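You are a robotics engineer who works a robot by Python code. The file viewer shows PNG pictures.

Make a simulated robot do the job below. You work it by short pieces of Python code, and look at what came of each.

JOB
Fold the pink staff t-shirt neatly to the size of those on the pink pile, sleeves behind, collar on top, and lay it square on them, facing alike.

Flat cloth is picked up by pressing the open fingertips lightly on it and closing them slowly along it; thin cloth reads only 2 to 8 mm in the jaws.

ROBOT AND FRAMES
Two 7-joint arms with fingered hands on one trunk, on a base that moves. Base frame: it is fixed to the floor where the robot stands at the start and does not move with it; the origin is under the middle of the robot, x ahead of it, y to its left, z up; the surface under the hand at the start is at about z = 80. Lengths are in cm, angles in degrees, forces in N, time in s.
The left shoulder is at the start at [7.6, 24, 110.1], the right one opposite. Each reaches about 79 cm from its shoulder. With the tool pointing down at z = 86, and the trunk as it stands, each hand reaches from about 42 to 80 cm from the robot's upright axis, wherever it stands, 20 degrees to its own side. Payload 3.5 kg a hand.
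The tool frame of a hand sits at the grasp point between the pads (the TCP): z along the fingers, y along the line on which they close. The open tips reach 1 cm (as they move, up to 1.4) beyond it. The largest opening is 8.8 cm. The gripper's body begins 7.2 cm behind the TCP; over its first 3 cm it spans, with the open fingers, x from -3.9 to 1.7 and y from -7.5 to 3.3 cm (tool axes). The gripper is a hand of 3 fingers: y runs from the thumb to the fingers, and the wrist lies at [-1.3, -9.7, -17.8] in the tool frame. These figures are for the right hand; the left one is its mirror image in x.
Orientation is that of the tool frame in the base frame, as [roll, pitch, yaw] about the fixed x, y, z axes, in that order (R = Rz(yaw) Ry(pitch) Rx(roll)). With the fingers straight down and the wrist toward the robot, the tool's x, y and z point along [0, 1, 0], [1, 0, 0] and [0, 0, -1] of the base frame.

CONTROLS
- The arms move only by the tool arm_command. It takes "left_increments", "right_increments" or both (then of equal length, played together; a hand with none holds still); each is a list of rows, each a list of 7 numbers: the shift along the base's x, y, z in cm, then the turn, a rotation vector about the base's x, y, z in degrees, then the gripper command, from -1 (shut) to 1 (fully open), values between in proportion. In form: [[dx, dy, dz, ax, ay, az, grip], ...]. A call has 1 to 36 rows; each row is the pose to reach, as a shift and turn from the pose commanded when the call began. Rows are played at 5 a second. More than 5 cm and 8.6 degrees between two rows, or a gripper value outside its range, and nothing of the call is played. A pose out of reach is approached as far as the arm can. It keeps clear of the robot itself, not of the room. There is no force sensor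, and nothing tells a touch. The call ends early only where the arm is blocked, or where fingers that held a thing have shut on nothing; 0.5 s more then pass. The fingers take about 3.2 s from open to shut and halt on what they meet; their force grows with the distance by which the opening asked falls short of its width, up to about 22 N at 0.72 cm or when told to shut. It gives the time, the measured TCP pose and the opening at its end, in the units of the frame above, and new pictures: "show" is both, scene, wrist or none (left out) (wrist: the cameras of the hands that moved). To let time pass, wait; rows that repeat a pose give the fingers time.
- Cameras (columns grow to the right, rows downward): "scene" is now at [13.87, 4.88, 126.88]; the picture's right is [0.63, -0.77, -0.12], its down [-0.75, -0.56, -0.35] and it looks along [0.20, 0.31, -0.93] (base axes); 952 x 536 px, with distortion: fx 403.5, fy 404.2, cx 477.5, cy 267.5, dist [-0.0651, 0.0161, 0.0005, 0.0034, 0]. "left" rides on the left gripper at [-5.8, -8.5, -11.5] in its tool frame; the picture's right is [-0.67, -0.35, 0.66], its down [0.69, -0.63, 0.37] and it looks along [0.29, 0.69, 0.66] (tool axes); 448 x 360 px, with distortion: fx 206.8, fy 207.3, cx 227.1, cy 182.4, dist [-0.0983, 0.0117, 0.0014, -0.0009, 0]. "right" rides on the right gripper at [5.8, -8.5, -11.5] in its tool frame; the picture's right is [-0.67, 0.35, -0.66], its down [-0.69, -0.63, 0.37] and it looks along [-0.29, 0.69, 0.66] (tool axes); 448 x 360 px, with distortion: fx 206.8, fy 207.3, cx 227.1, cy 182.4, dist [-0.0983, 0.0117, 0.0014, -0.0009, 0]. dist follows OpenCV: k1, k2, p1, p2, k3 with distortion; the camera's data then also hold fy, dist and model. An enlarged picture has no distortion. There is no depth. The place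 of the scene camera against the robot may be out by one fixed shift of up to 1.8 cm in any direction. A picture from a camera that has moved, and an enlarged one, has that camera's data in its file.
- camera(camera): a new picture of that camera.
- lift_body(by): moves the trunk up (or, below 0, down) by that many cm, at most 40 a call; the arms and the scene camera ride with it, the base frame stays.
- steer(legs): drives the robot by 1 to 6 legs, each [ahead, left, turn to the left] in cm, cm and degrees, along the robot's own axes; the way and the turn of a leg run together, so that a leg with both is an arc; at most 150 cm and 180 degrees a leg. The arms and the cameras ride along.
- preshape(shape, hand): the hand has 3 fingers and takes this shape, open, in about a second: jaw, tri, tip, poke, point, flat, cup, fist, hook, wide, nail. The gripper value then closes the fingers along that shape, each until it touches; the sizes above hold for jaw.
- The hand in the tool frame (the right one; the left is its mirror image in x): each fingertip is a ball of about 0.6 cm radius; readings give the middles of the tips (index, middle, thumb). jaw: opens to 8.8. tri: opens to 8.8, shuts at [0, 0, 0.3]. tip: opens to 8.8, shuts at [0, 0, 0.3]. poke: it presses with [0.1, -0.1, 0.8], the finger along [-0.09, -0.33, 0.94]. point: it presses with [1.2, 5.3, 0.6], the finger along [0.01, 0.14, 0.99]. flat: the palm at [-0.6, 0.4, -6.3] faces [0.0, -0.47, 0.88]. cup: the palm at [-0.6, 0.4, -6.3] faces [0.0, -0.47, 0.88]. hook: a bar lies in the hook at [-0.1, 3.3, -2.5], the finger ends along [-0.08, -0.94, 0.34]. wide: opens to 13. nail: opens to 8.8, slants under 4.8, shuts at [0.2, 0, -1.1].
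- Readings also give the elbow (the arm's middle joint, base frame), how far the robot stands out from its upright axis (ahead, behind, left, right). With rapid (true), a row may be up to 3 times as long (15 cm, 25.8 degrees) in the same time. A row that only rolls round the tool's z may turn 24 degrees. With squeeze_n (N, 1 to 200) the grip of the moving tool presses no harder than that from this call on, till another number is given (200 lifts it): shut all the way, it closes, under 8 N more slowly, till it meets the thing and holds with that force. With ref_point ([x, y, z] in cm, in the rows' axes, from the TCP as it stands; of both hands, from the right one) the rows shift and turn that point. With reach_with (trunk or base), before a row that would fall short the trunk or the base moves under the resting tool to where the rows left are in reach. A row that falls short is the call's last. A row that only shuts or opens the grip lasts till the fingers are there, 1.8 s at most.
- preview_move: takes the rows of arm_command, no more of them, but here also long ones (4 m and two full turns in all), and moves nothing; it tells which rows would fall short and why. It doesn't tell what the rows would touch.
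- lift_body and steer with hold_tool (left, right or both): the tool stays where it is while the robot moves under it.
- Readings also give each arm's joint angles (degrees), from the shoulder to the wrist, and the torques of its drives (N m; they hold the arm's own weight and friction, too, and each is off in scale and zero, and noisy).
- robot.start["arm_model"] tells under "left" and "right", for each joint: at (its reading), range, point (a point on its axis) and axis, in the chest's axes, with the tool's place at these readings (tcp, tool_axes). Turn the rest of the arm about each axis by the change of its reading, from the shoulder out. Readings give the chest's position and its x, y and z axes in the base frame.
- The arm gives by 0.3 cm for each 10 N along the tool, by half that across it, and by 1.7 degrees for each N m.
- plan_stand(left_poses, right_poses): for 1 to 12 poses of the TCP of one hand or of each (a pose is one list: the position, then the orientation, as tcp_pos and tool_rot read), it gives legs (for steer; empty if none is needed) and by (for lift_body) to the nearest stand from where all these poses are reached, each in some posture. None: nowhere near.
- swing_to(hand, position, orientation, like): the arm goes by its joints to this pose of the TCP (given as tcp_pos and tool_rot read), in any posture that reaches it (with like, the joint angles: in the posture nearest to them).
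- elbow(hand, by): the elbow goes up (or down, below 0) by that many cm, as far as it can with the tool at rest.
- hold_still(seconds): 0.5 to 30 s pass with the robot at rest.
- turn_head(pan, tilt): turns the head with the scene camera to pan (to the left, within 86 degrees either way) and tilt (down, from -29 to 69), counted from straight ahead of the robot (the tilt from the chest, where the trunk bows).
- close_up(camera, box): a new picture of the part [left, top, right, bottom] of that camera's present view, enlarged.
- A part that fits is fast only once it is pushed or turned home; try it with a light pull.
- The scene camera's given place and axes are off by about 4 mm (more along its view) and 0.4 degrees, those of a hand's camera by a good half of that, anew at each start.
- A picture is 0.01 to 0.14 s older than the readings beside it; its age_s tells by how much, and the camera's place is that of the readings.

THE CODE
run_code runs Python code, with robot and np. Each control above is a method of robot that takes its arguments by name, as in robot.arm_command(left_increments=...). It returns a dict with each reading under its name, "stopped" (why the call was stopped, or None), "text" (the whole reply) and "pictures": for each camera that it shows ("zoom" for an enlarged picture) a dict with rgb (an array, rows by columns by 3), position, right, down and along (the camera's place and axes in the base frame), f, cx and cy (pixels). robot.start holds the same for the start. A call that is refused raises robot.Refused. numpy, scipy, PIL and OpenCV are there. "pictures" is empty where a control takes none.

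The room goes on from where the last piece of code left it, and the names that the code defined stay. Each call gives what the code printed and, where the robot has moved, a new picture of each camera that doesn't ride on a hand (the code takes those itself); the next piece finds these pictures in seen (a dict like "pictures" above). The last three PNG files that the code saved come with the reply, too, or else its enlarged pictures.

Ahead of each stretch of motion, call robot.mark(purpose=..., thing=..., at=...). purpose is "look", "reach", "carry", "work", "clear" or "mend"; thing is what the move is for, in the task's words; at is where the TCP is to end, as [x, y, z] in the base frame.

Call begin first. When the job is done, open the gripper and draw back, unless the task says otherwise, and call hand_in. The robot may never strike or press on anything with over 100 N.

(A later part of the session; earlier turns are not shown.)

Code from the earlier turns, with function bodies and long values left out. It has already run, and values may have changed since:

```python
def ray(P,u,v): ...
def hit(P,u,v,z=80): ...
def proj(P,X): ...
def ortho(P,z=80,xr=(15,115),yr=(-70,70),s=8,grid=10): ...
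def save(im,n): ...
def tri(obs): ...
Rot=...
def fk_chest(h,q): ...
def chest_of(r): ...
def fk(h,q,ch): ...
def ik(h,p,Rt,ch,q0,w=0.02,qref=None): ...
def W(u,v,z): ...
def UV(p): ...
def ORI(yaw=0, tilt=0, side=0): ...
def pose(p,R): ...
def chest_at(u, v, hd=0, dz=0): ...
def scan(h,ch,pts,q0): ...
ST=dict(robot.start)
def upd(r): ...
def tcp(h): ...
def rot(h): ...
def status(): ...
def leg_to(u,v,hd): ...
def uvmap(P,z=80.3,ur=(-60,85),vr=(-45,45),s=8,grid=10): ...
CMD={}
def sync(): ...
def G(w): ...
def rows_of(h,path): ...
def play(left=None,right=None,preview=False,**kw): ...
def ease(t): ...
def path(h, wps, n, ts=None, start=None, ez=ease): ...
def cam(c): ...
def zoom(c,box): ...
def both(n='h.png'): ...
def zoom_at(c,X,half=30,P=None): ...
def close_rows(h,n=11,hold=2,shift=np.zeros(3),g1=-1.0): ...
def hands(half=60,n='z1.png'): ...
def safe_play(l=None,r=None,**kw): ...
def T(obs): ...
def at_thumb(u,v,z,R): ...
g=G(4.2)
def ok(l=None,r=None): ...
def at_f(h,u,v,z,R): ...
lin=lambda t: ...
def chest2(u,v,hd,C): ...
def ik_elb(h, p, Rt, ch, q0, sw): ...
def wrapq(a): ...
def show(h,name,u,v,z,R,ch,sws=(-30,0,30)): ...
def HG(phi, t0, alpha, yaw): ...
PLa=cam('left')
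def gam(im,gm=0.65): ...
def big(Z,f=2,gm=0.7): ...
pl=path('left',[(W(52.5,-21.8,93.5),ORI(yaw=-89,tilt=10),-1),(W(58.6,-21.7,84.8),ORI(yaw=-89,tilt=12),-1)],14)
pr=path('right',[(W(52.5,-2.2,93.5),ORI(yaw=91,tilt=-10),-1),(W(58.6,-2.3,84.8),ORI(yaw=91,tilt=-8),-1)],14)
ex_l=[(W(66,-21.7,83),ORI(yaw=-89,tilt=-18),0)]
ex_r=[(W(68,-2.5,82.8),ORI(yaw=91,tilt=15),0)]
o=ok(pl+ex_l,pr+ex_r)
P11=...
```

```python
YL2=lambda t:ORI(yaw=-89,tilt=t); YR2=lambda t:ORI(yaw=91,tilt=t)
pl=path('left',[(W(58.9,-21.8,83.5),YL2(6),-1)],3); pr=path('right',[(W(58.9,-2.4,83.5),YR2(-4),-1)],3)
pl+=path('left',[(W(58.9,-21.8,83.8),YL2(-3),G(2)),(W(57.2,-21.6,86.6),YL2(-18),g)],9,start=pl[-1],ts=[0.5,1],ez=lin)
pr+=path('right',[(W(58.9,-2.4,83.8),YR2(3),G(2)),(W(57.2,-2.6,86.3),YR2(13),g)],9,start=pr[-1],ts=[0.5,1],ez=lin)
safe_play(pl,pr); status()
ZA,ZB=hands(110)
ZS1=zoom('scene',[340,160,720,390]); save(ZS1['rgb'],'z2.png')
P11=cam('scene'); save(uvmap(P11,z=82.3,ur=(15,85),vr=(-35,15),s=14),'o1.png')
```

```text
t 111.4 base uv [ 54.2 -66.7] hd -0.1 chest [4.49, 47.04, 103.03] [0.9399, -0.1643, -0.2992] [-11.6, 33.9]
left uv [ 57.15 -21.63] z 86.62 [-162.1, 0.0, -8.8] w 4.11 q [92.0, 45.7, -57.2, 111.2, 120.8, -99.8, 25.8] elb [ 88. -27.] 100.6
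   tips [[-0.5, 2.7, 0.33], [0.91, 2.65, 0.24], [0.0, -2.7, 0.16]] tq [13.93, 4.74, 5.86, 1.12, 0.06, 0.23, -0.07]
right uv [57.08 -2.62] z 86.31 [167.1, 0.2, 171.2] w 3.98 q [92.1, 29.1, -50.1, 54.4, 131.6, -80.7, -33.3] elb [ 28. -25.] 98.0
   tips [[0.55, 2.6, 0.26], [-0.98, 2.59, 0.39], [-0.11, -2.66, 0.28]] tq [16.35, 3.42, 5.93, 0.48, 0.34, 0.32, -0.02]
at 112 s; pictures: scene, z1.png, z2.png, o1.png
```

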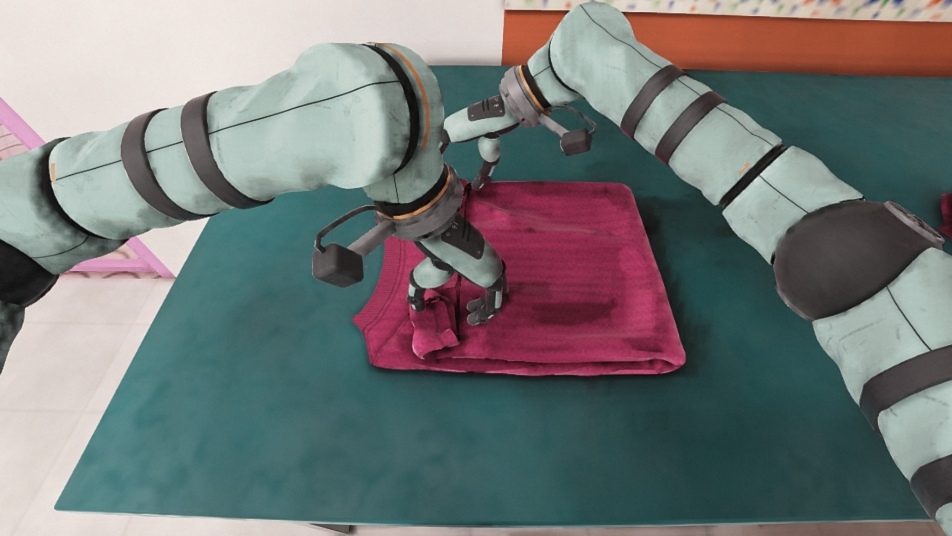

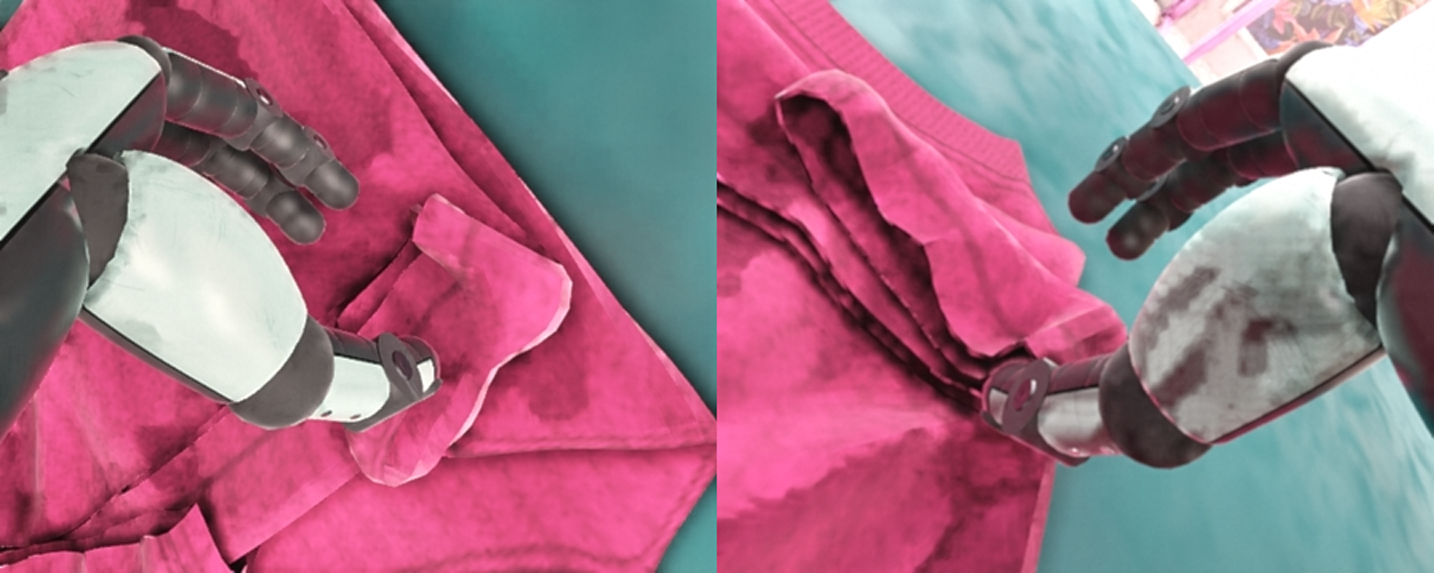

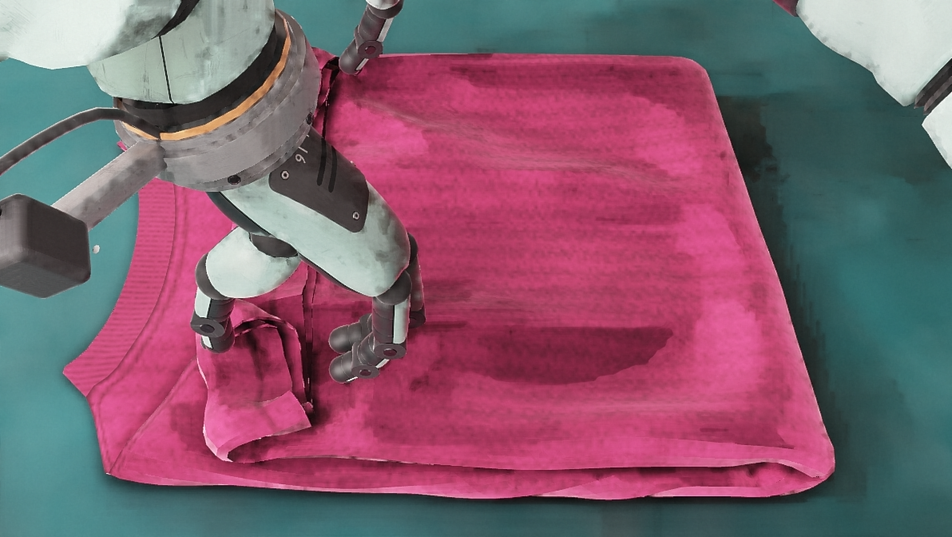

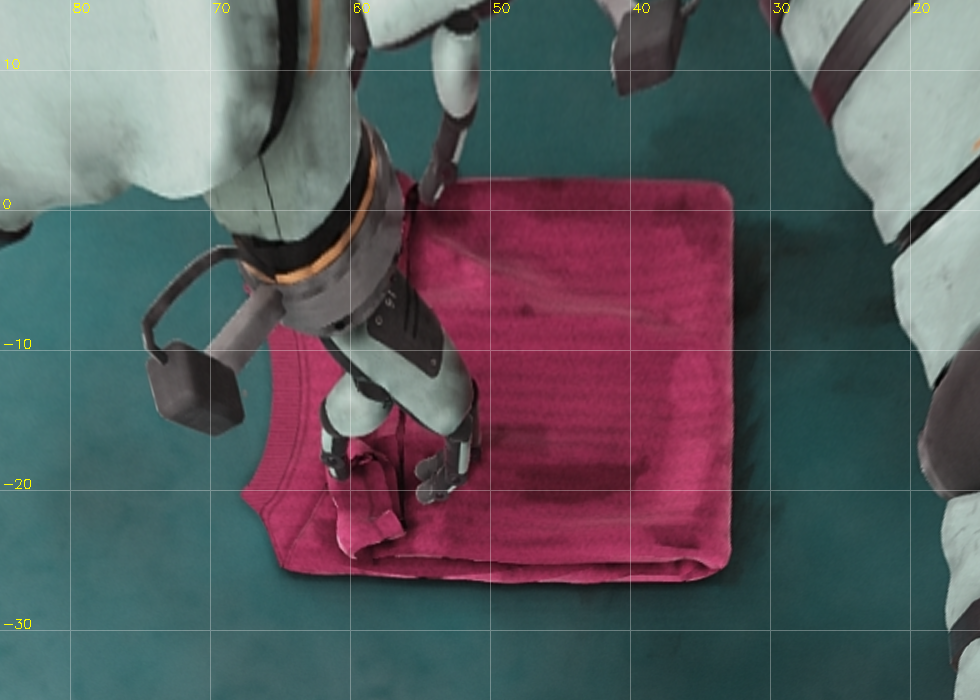

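```python
print('corner',T([(ZS1,311,427),(ZA,437/1.6,195/1.6)]))
print('corner2',T([(ZS1,293,392),(ZA,413/1.6,240/1.6)]))
print('roll',T([(ZS1,222,459),(ZA,568/1.6,270/1.6)]))
print('shoulder',T([(ZS1,105,474),(ZA,716/1.6,445/1.6)]))
print('far flap corner',T([(ZA,198/1.6,503/1.6),(ZB,(777-717)/1.6,98/1.6)]))
for z in (82,83):
    print(z,[UV(hit(ZA,u/1.6,v/1.6,z)).round(1).tolist() for u,v in [(340,315),(400,262),(225,410),(100,510)]],[UV(hit(ZS1,u,v,z)).round(1).tolist() for u,v in [(313,370),(314,410),(312,300),(325,130)]])
    print(z,[UV(hit(ZB,(u-717)/1.6,v/1.6,z)).round(1).tolist() for u,v in [(720,200),(830,290),(950,395),(1055,470)]])
```

```text
corner ([55.9, -23.8], np.float64(83.5), [0.06, 0.06])
corner2 ([56.8, -22.8], np.float64(84.6), [0.0, 0.0])
roll ([59.7, -25.2], np.float64(83.3), [0.1, 0.1])
shoulder ([65.0, -24.9], np.float64(81.2), [0.34, 0.34])
far flap corner ([58.1, -10.6], np.float64(82.8), [0.02, 0.02])
82 [[56.2, -18.5], [56.2, -21.2], [56.1, -12.7], [55.8, -5.1]] [[56.0, -20.2], [55.9, -22.3], [56.2, -16.1], [55.8, -4.2]]
82 [[55.5, -9.6], [55.5, -6.5], [55.4, -2.5], [55.7, 1.3]]
83 [[56.5, -19.0], [56.5, -21.5], [56.4, -13.5], [56.1, -6.4]] [[56.0, -20.7], [55.9, -22.8], [56.2, -16.8], [55.7, -5.2]]
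83 [[54.8, -9.5], [54.8, -6.6], [54.7, -2.9], [54.9, 0.6]]
at 112 s; pictures: none, as the robot has not moved
```

```python
RL=YL2(-24); RR=YR2(16)
pl=path('left',[(at_f('left',53.9,-21.9,83.6,RL),RL,g),(at_f('left',54.6,-22,82.35,RL),RL,g)],5,ts=[0.55,1],ez=lin)
pr=path('right',[(at_thumb(53.7,-2.2,83.6,RR),RR,g),(at_thumb(54.3,-2.1,82.3,RR),RR,g)],5,ts=[0.55,1],ez=lin)
pl+=path('left',[(at_f('left',60,-22,82.3,RL),RL,g),(at_f('left',66.5,-22,82.05,RL),RL,g)],14,start=pl[-1],ez=lin)
pr+=path('right',[(at_thumb(60,-2.1,82.25,RR),RR,g),(at_thumb(66,-2.1,82.0,RR),RR,g)],14,start=pr[-1],ez=lin)
robot.mark(purpose="work", thing="smooth the hem of the pink staff t-shirt flat", at=pl[-1][0].tolist())
safe_play(pl,pr); status()
ZA,ZB=hands(130)
ZS1=zoom('scene',[320,160,720,390]); save(ZS1['rgb'],'z2.png')
P11=cam('scene'); save(uvmap(P11,z=82.0,ur=(15,85),vr=(-35,15),s=14),'o1.png')
```

```text
t 115.9 base uv [ 54.2 -66.7] hd -0.1 chest [4.49, 47.09, 103.03] [0.9399, -0.1646, -0.2992] [-11.6, 33.9]
left uv [ 68.83 -22.26] z 83.41 [-156.1, 0.1, -8.9] w 4.13 q [82.6, 63.0, -55.7, 120.2, 122.7, -101.0, 16.7] elb [ 97. -32.] 100.4
   tips [[-0.5, 2.7, 0.33], [0.91, 2.65, 0.24], [0.0, -2.7, 0.16]] tq [13.08, 5.16, 5.05, 0.83, 0.15, 0.11, -0.08]
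right uv [68.46 -2.15] z 82.97 [163.9, 0.0, 171.2] w 4.16 q [102.0, 3.0, -44.4, 14.9, 129.8, -78.0, -51.1] elb [ 42. -27.] 99.8
   tips [[0.55, 2.6, 0.26], [-0.97, 2.69, 0.3], [0.01, -2.76, 0.31]] tq [16.43, 3.21, 3.14, 1.39, 0.36, 0.36, -0.05]
at 116 s; pictures: scene, z1.png, z2.png, o1.png
```

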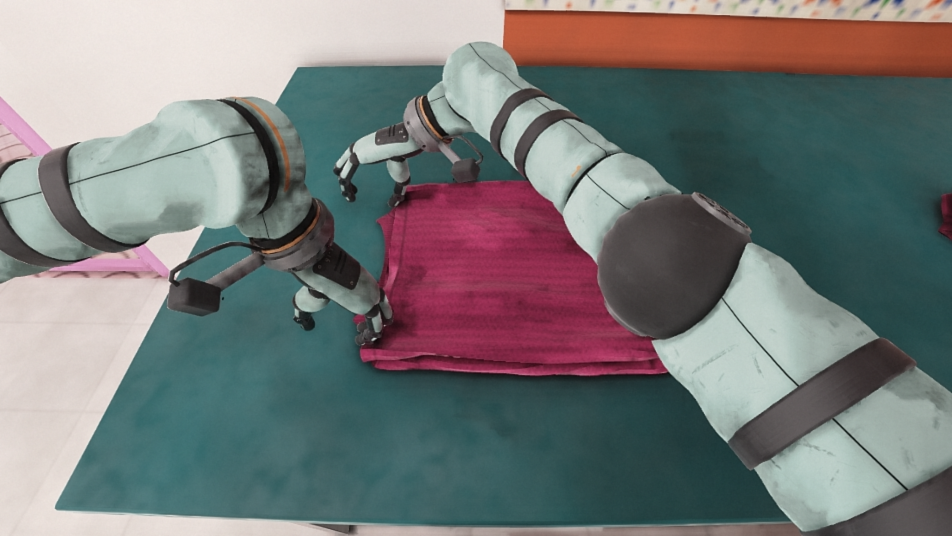

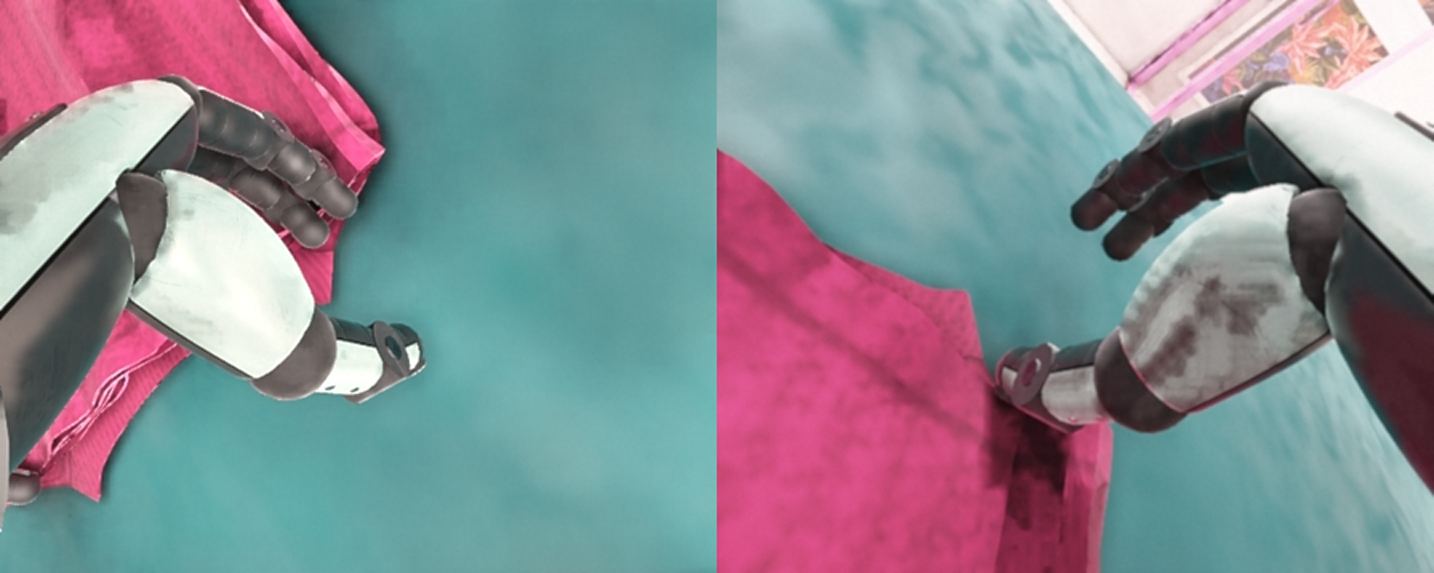

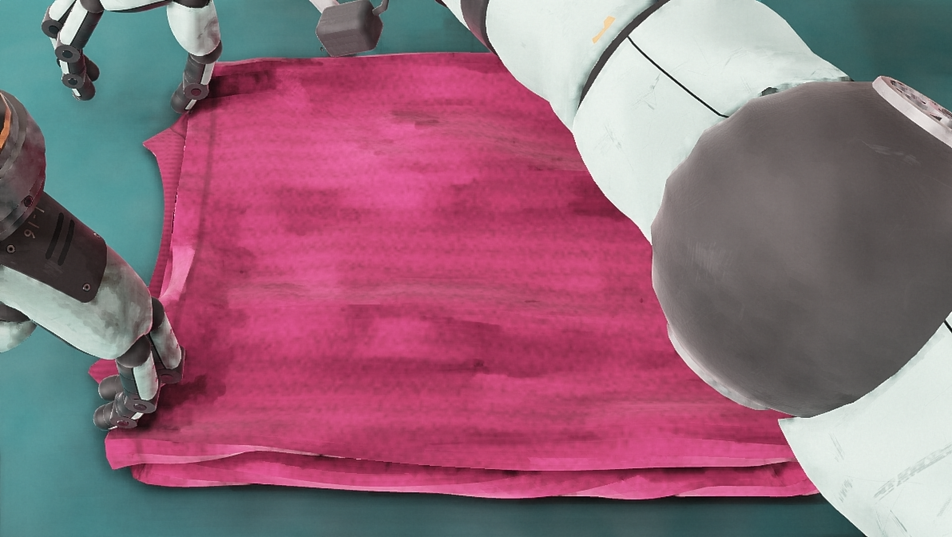

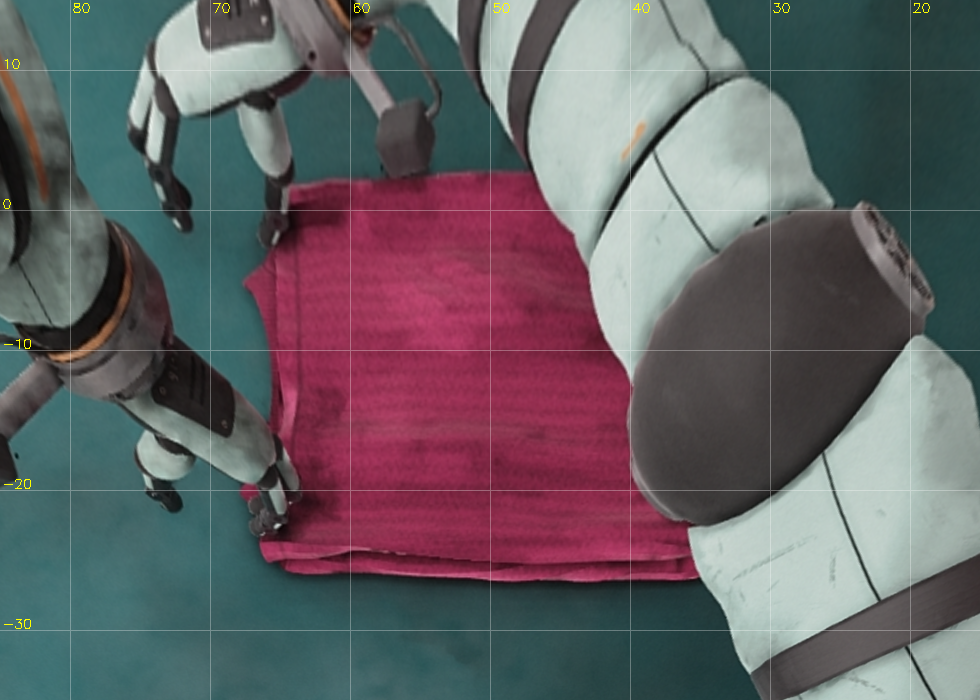

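```python
g6=G(6.5)
RP=ORI(yaw=-90,tilt=1)
pl=path('left',[(W(69.5,-21.5,88),YL2(-20),g),(W(68,-14,89.5),YL2(-12),G(5)),(W(60,3.5,88),RP,g6),(W(59,4.8,84),RP,g6)],20,ts=[0.2,0.42,0.82,1])
pr=path('right',[(W(66,-3,88),YR2(12),g),(W(42,-13,94),ORI(yaw=65,tilt=5),G(5)),(W(20,-22,95),ORI(yaw=30,tilt=5),G(5.5))],20,ts=[0.15,0.6,1])
robot.mark(purpose="reach", thing="far edge of the folded pink staff t-shirt", at=W(59,3,81).tolist())
safe_play(pl,pr); status()
P12=cam('scene'); PLa=cam('left'); a,b=both()
ZS1=zoom('scene',[320,150,720,390]); save(ZS1['rgb'],'z2.png')
save(np.hstack([uvmap(P12,z=81.8,ur=(25,75),vr=(-33,12),s=14,grid=5),uvmap(PLa,z=81.5,ur=(25,75),vr=(-33,12),s=14,grid=5)]),'o1.png')
```

```text
left hand would fall short: row 15, 16, 17, 18, 19, 20 (row 15: the arm is stretched; short by 0.5 cm and 0.0 degrees; the last pose is in reach with the trunk moved by -10.0 cm; with reach_with the robot looks for a place from which the rows are in reach)
left fingertips at the last pose, as now bent (base frame): [[68.9, 38.0, 83.7], [70.4, 37.7, 83.7], [70.3, 43.2, 83.7]]
right fingertips at the last pose, as now bent (base frame): [[39.0, 8.1, 94.9], [39.6, 6.7, 94.9], [34.1, 5.7, 94.4]]
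Traceback (most recent call last):
  File "code50", line 7, in <module>
    safe_play(pl,pr); status()
    ~~~~~~~~~^^^^^^^
  File "code16", line 9, in safe_play
    print(t); raise RuntimeError('not reachable')
              ^^^^^^^^^^^^^^^^^^^^^^^^^^^^^^^^^^^
RuntimeError: not reachable
at 116 s; pictures: scene
```

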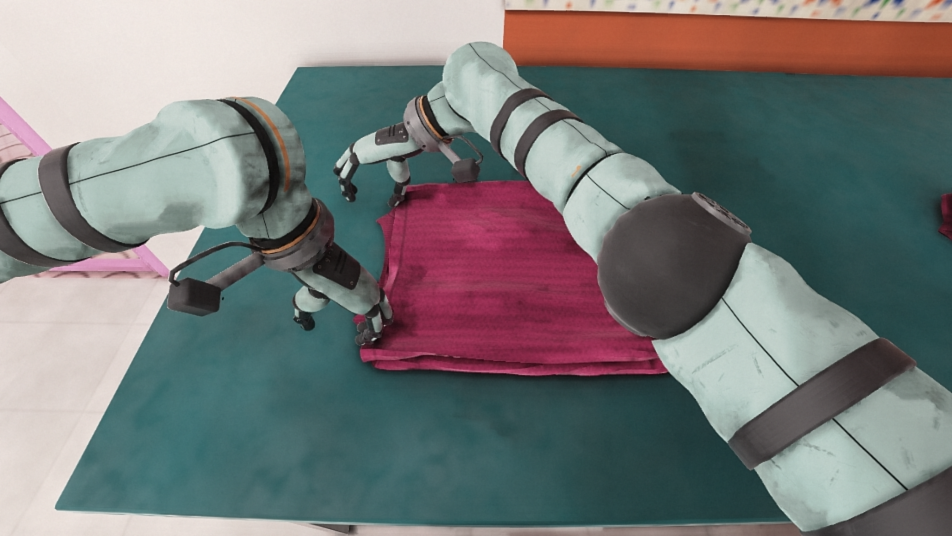

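```python
RP=ORI(yaw=-90,tilt=1,side=12)
pl=path('left',[(W(69.5,-21.5,88),YL2(-20),g),(W(68,-14,89.5),YL2(-12),G(5)),(W(60,3.0,88),RP,g6),(W(59,4.4,84),RP,g6)],20,ts=[0.2,0.42,0.82,1])
safe_play(pl,pr); status()
P12=cam('scene'); PLa=cam('left'); a,b=both()
ZS1=zoom('scene',[320,150,720,390]); save(ZS1['rgb'],'z2.png')
save(np.hstack([uvmap(P12,z=81.8,ur=(25,75),vr=(-33,12),s=14,grid=5),uvmap(PLa,z=81.5,ur=(25,75),vr=(-33,12),s=14,grid=5)]),'o1.png')
```

```text
t 121.0 base uv [ 54.2 -66.7] hd -0.1 chest [4.46, 46.98, 102.98] [0.9398, -0.1642, -0.2996] [-11.6, 33.9]
left uv [58.96  4.38] z 84.0 [179.0, -11.9, -9.8] w 6.29 q [92.4, 26.5, -39.7, 40.7, 113.7, -87.5, -44.1] elb [ 79. -25.] 98.1
   tips [[-0.45, 3.83, 0.27], [1.06, 3.78, 0.35], [0.06, -3.79, 0.17]] tq [19.3, 4.97, 3.32, 3.52, 0.41, 0.2, -0.07]
right uv [ 19.87 -22.06] z 94.96 [175.1, 0.2, 110.3] w 5.46 q [75.8, 126.5, -57.1, 128.7, 131.1, -43.7, 3.4] elb [  4. -58.] 115.9
   tips [[0.38, 3.3, 0.32], [-0.92, 3.27, 0.24], [0.05, -3.35, 0.28]] tq [3.81, 5.0, 6.17, -3.21, -0.02, 0.45, 0.0]
at 121 s; pictures: scene, h.png, z2.png, o1.png
```

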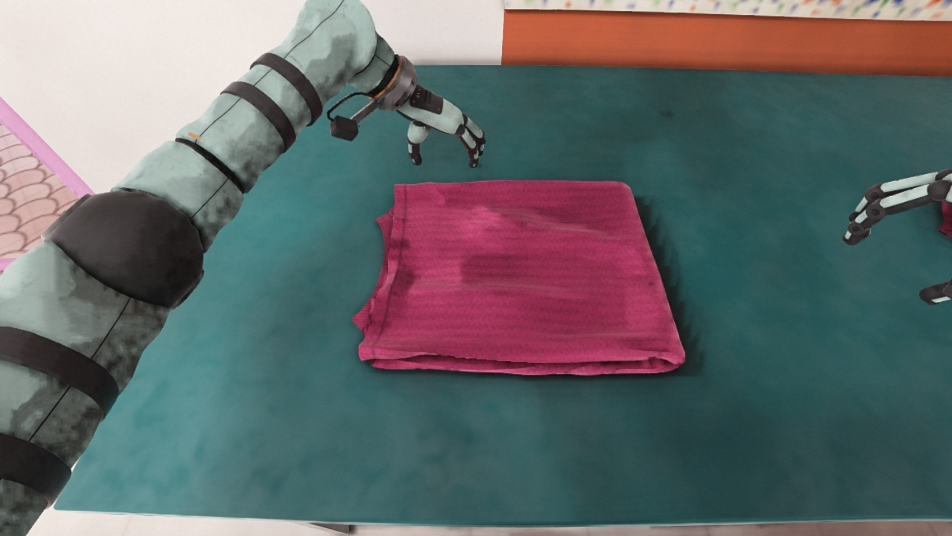

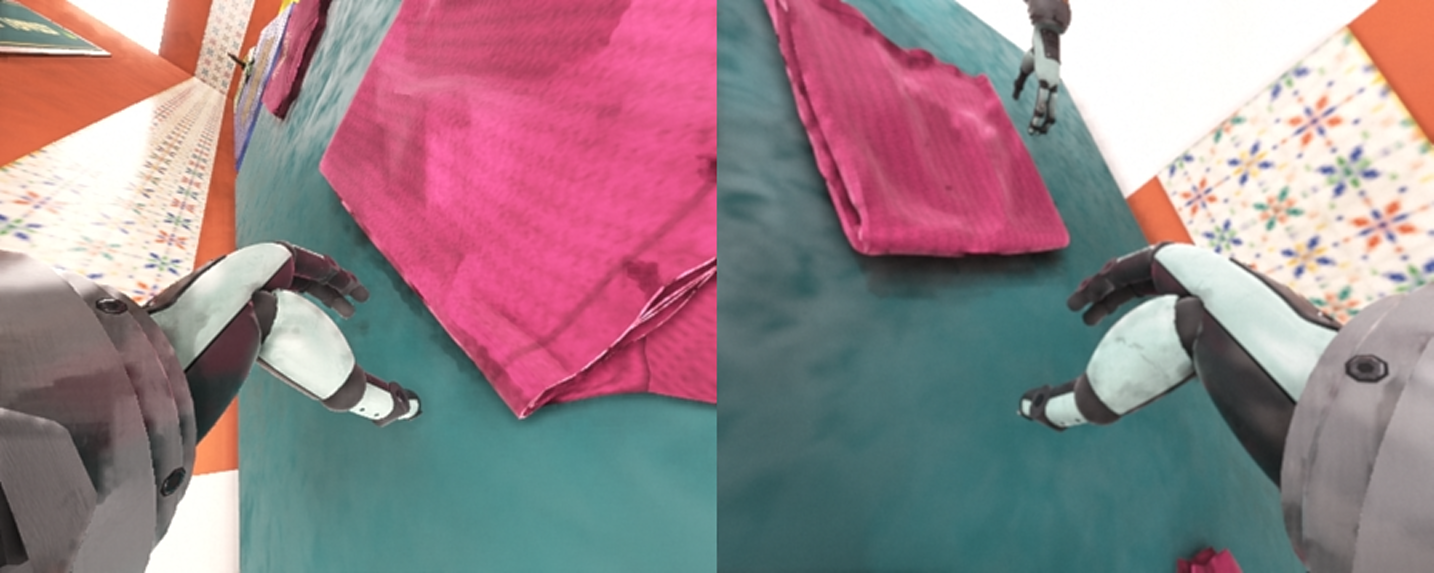

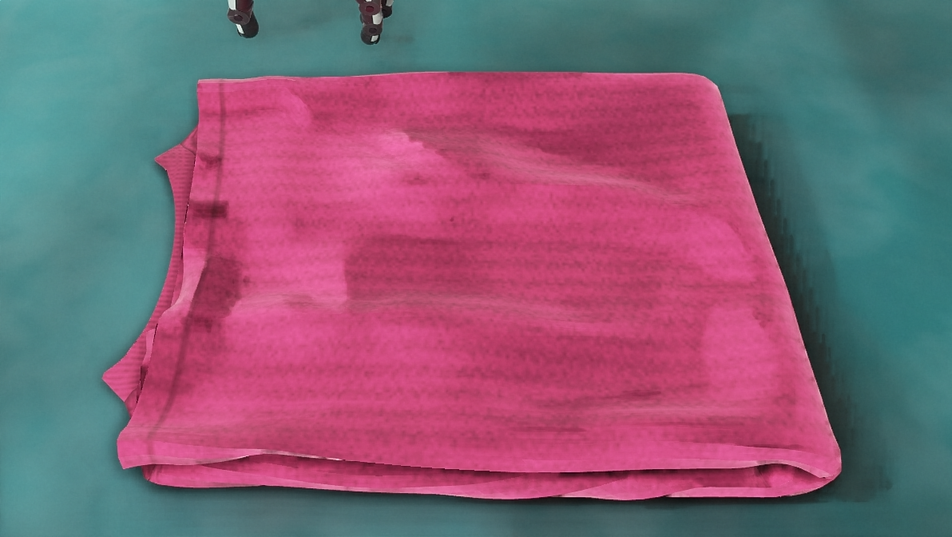

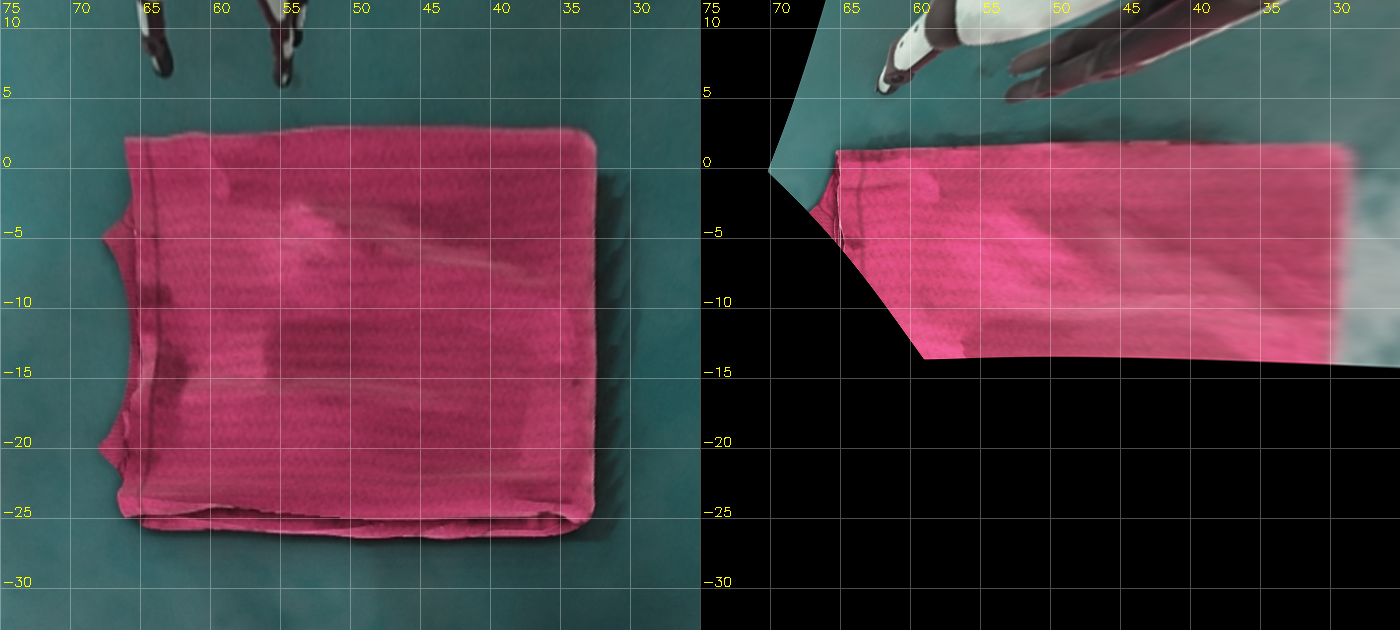

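```python
PV=np.array([33.0,-12.3]); RAD=np.array([58.6,2.4])-PV
def pushpose(a,z=81.05):
    t=np.radians(a); u=PV[0]+RAD[0]*np.cos(t)+RAD[1]*np.sin(t); v=PV[1]-RAD[0]*np.sin(t)+RAD[1]*np.cos(t)
    return (W(u,v,z),ORI(yaw=-90+a,tilt=1,side=max(4,12-a*0.4)),g6)
pl=path('left',[(W(58.6,3.8,82),RP,g6),(W(58.6,3.2,81.05),RP,g6)],5,ts=[0.6,1])
safe_play(pl,None)
robot.mark(purpose="work", thing="slide the folded pink staff t-shirt round so its collar end overhangs the table edge", at=pushpose(90)[0].tolist())
pl=[pushpose(a) for a in (0,1,2.5,4,6,8,10,11.3,12)]
safe_play(pl,None); status()
P12=cam('scene'); a,b=both()
ZS1=zoom('scene',[320,150,720,430]); save(ZS1['rgb'],'z2.png')
save(uvmap(P12,z=81.8,ur=(20,80),vr=(-45,12),s=14,grid=5),'o1.png')
```

```text
t 124.7 base uv [ 54.2 -66.7] hd -0.1 chest [4.44, 46.99, 102.98] [0.9399, -0.1642, -0.2994] [-11.6, 33.9]
left uv [61.08 -3.32] z 81.02 [179.1, -7.2, 2.1] w 6.47 q [77.6, 41.0, -43.2, 79.0, 105.3, -79.8, -14.0] elb [ 89. -28.] 93.4
   tips [[-0.45, 3.79, 0.42], [1.06, 3.78, 0.35], [0.06, -3.79, 0.17]] tq [16.58, 4.96, 4.99, 2.4, 0.32, 0.13, -0.12]
right uv [ 19.88 -22.05] z 94.97 [175.1, 0.2, 110.3] w 5.46 q [75.8, 126.5, -57.1, 128.7, 131.1, -43.7, 3.5] elb [  4. -58.] 115.9
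   tips [[0.38, 3.3, 0.32], [-0.92, 3.27, 0.24], [0.05, -3.35, 0.28]] tq [3.62, 5.09, 6.13, -3.16, -0.05, 0.44, -0.01]
at 125 s; pictures: scene, h.png, z2.png, o1.png
```

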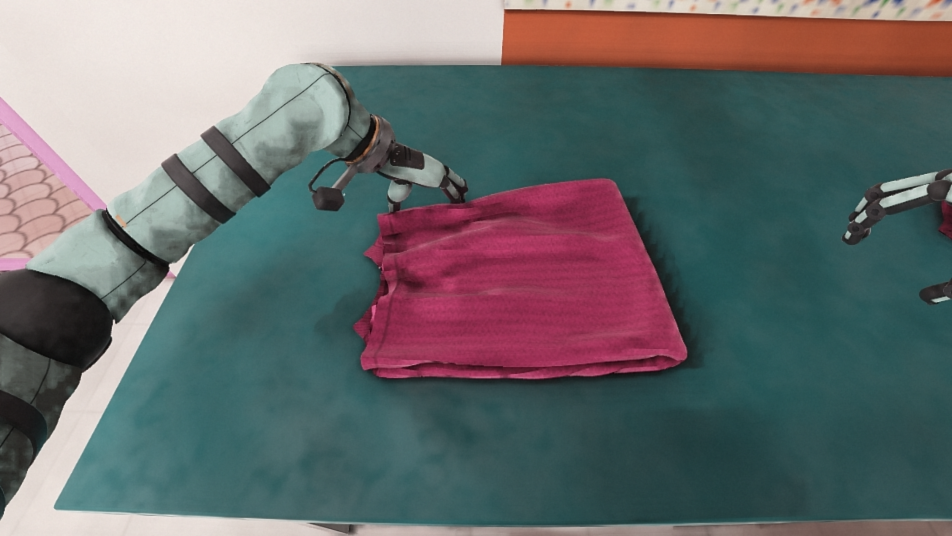

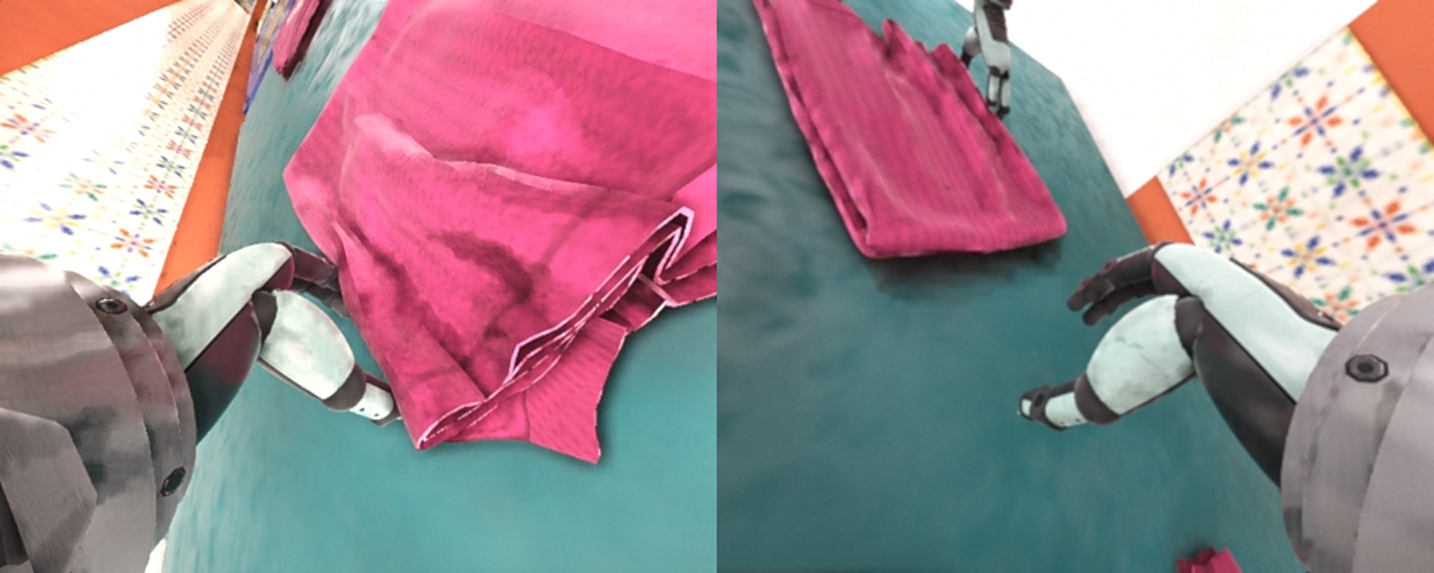

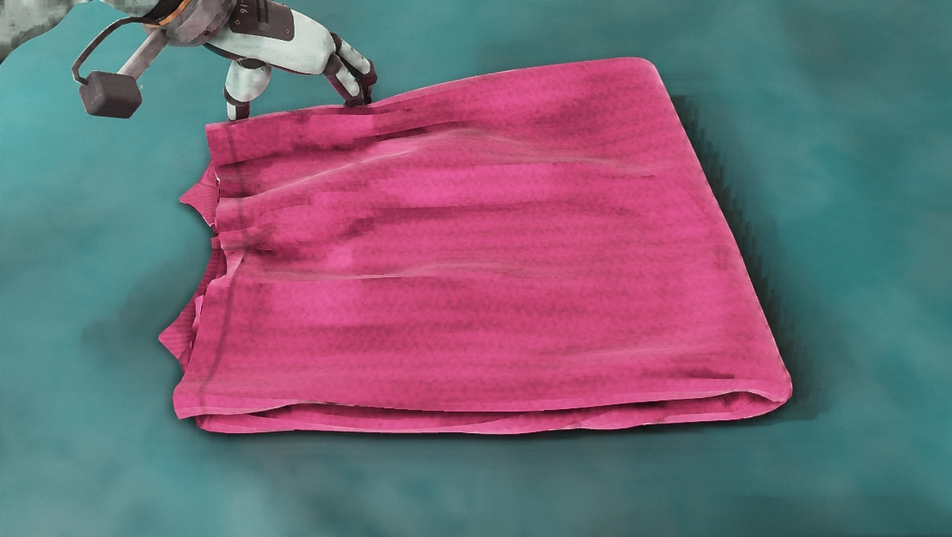

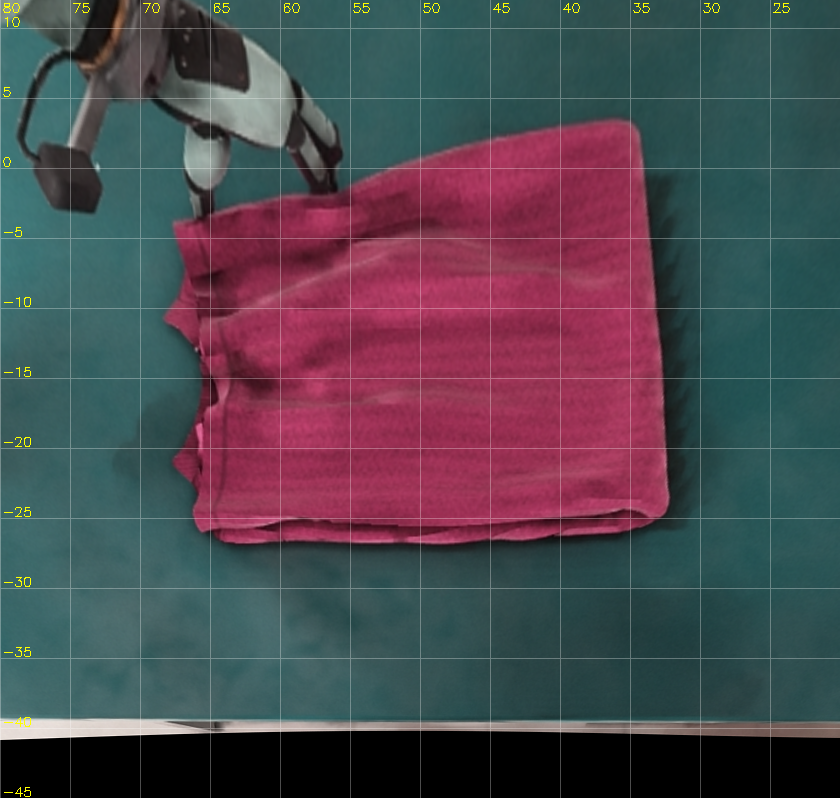

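```python
robot.mark(purpose="mend", thing="take the folded pink staff t-shirt by its near edge to pull it round instead", at=W(58.5,-25,81.5).tolist())
pl=path('left',[(W(61.3,-1.6,82.5),CMD['left'][1],g6),(W(64,-2,90),ORI(yaw=-85,tilt=-8,side=4),g6),(W(78,-8,97),ORI(yaw=-100,tilt=-25),g6)],9,ts=[0.2,0.5,1])
safe_play(pl,None)
r=upd(robot.steer(legs=[leg_to(42,-84,0)])); sync(); status()
P12=cam('scene'); save(uvmap(P12,z=81.5,ur=(20,80),vr=(-45,12),s=14,grid=5),'o1.png')
ZS1=zoom('scene',[250,90,600,290]); save(ZS1['rgb'],'z2.png')
```

```text
t 129.3 base uv [ 41.8 -84.6] hd -0.1 chest [-14.99, 37.92, 102.98] [0.9391, -0.1679, -0.2998] [-11.5, 33.9]
left uv [ 65.47 -25.58] z 96.99 [-155.0, 0.1, -20.2] w 6.4 q [100.5, 60.4, -53.5, 76.1, 149.6, -131.1, -9.9] elb [ 81. -47.] 107.2
   tips [[-0.51, 3.75, 0.4], [1.06, 3.78, 0.35], [-0.04, -3.84, 0.19]] tq [16.77, 5.89, 4.91, 1.05, 0.27, 0.09, -0.06]
right uv [  7.5  -39.74] z 94.95 [175.1, 0.2, 110.0] w 5.46 q [75.7, 126.4, -57.0, 128.7, 130.9, -43.7, 3.7] elb [ -9. -76.] 115.9
   tips [[0.38, 3.3, 0.32], [-0.92, 3.27, 0.24], [0.05, -3.35, 0.28]] tq [3.56, 5.76, 6.18, -2.89, -0.01, 0.43, -0.01]
at 129 s; pictures: scene, o1.png, z2.png
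```

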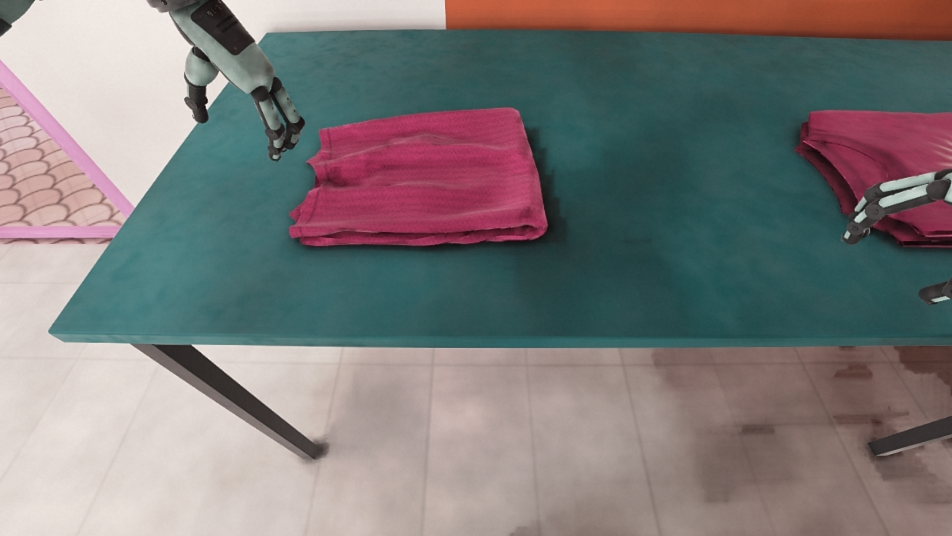

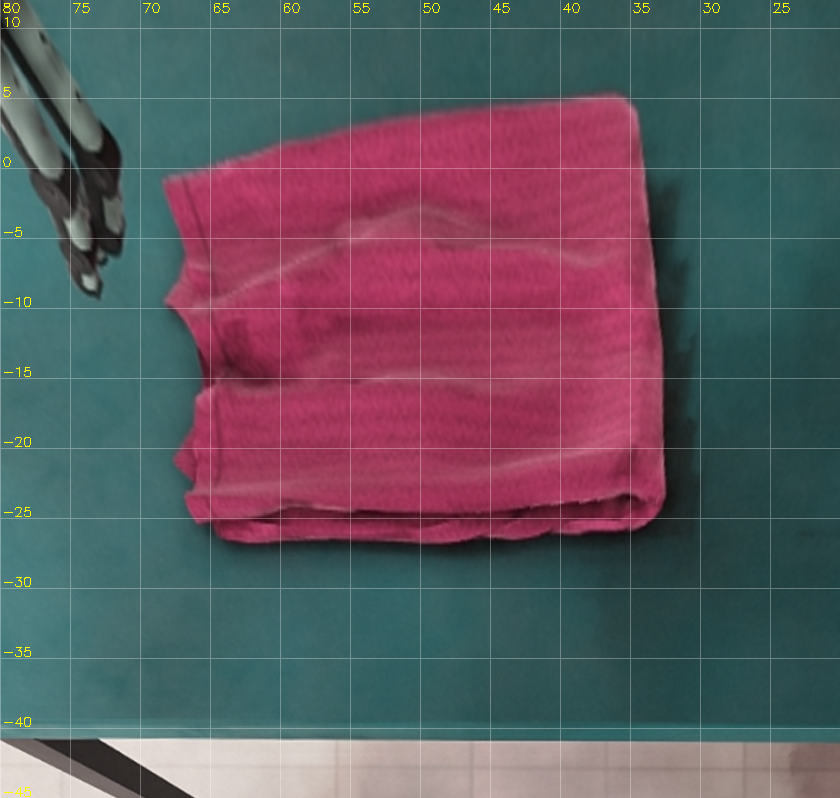

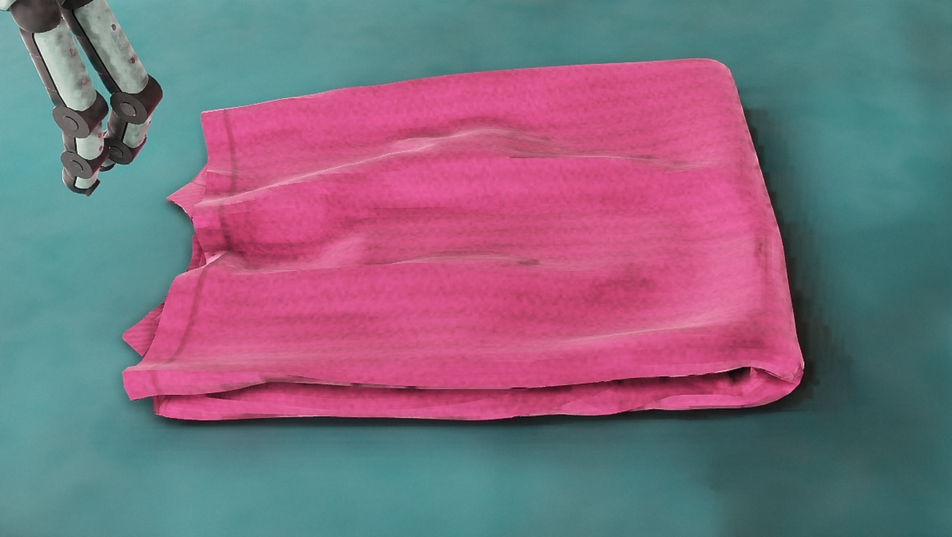

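```python
RE=ORI(yaw=2,tilt=12)
pr=path('right',[(W(35,-33,92),ORI(yaw=15,tilt=9),G(4.8)),(W(58.3,-26,85.5),RE,g)],15,ts=[0.5,1])
pl=path('left',[(W(84,-26,97),ORI(yaw=-115,tilt=-30),G(5.5))],15)
PV=np.array([33.5,-12.0])
def pullpose(a,start,z,R,PV=PV):
    rad=np.array(start)-PV; t=np.radians(a); u=PV[0]+rad[0]*np.cos(t)+rad[1]*np.sin(t); v=PV[1]-rad[0]*np.sin(t)+rad[1]*np.cos(t)
    return (W(u,v,z),Rot.from_euler('z',a,degrees=True)*R,-1)
ex=[(W(58.3,-23.5,81.6),ORI(yaw=2,tilt=30),-1)]+[pullpose(a,(58.3,-27),82.3,ORI(yaw=2,tilt=25)) for a in range(0,91,10)]
o=ok(pl+[pl[-1]]*len(ex),pr+ex); print(o)
ch=chest_of(ST)
for a in (0,30,60,88):
    p,R,_=pullpose(a,(58.3,-27),82.3,ORI(yaw=2,tilt=25)); uv=UV(p); show('right',f'a{a}',uv[0],uv[1],p[2],R,ch,(-15,10,35))
if o[0]:
    safe_play(pl,pr); status()
    PRa=cam('right'); ZB=zoom_at('right',W(58,-26,81),90); save(big(ZB),'z1.png')
    save(uvmap(PRa,z=81,ur=(45,72),vr=(-34,-14),s=28,grid=5),'o2.png')
```

```text
(True, 'every row is in reach')
r a0        [94, 5, -71, 80, 46, -111, 124] e0.0 z94 | [109, 7, -88, 80, 60, -103, 137] e0.0 z102 | [124, 5, -105, 80, 71, -90, 145] e0.0 z108
r a30       [79, 37, -71, 129, 39, -95, 104] e0.0 z92 | [102, 40, -92, 129, 39, -88, 125] e0.0 z103 | [124, 35, -113, 129, 37, -81, 147] e0.0 z112
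r a60       [42, 68, -34, 137, 72, -43, 21] e0.0 z91 | [74, 82, -73, 138, 40, -21, 51] e0.0 z102 | [120, 78, -128, 138, -33, -23, 133] e0.0 z113
r a88       [38, 71, -19, 103, 152, -79, -47] e0.0 z92 | [60, 87, -54, 105, 170, -63, -71] e0.0 z102 | [112, 87, -122, 105, -163, -57, -99] e0.0 z111
t 133.4 base uv [ 41.8 -84.6] hd -0.1 chest [-14.98, 38.03, 103.04] [0.9393, -0.1682, -0.299] [-11.5, 33.9]
left uv [ 83.94 -26.02] z 96.99 [-150.0, 0.1, -34.8] w 5.43 q [93.7, 74.3, -49.5, 67.4, 153.7, -145.5, -38.5] elb [ 87. -52.] 107.3
   tips [[-0.52, 3.31, 0.29], [0.87, 3.37, 0.31], [0.04, -3.54, 0.19]] tq [14.16, 6.05, 5.06, 1.18, 0.18, -0.02, -0.04]
right uv [ 58.25 -26.01] z 85.46 [168.2, 0.3, 82.4] w 4.24 q [105.4, 8.1, -72.2, 74.0, 68.6, -104.4, 118.7] elb [ 28. -44.] 100.9
   tips [[0.54, 2.69, 0.3], [-0.9, 2.79, 0.24], [0.04, -2.74, 0.17]] tq [13.45, 3.22, 6.57, -0.45, -0.65, -0.13, 0.0]
at 133 s; pictures: scene, z1.png, o2.png
```

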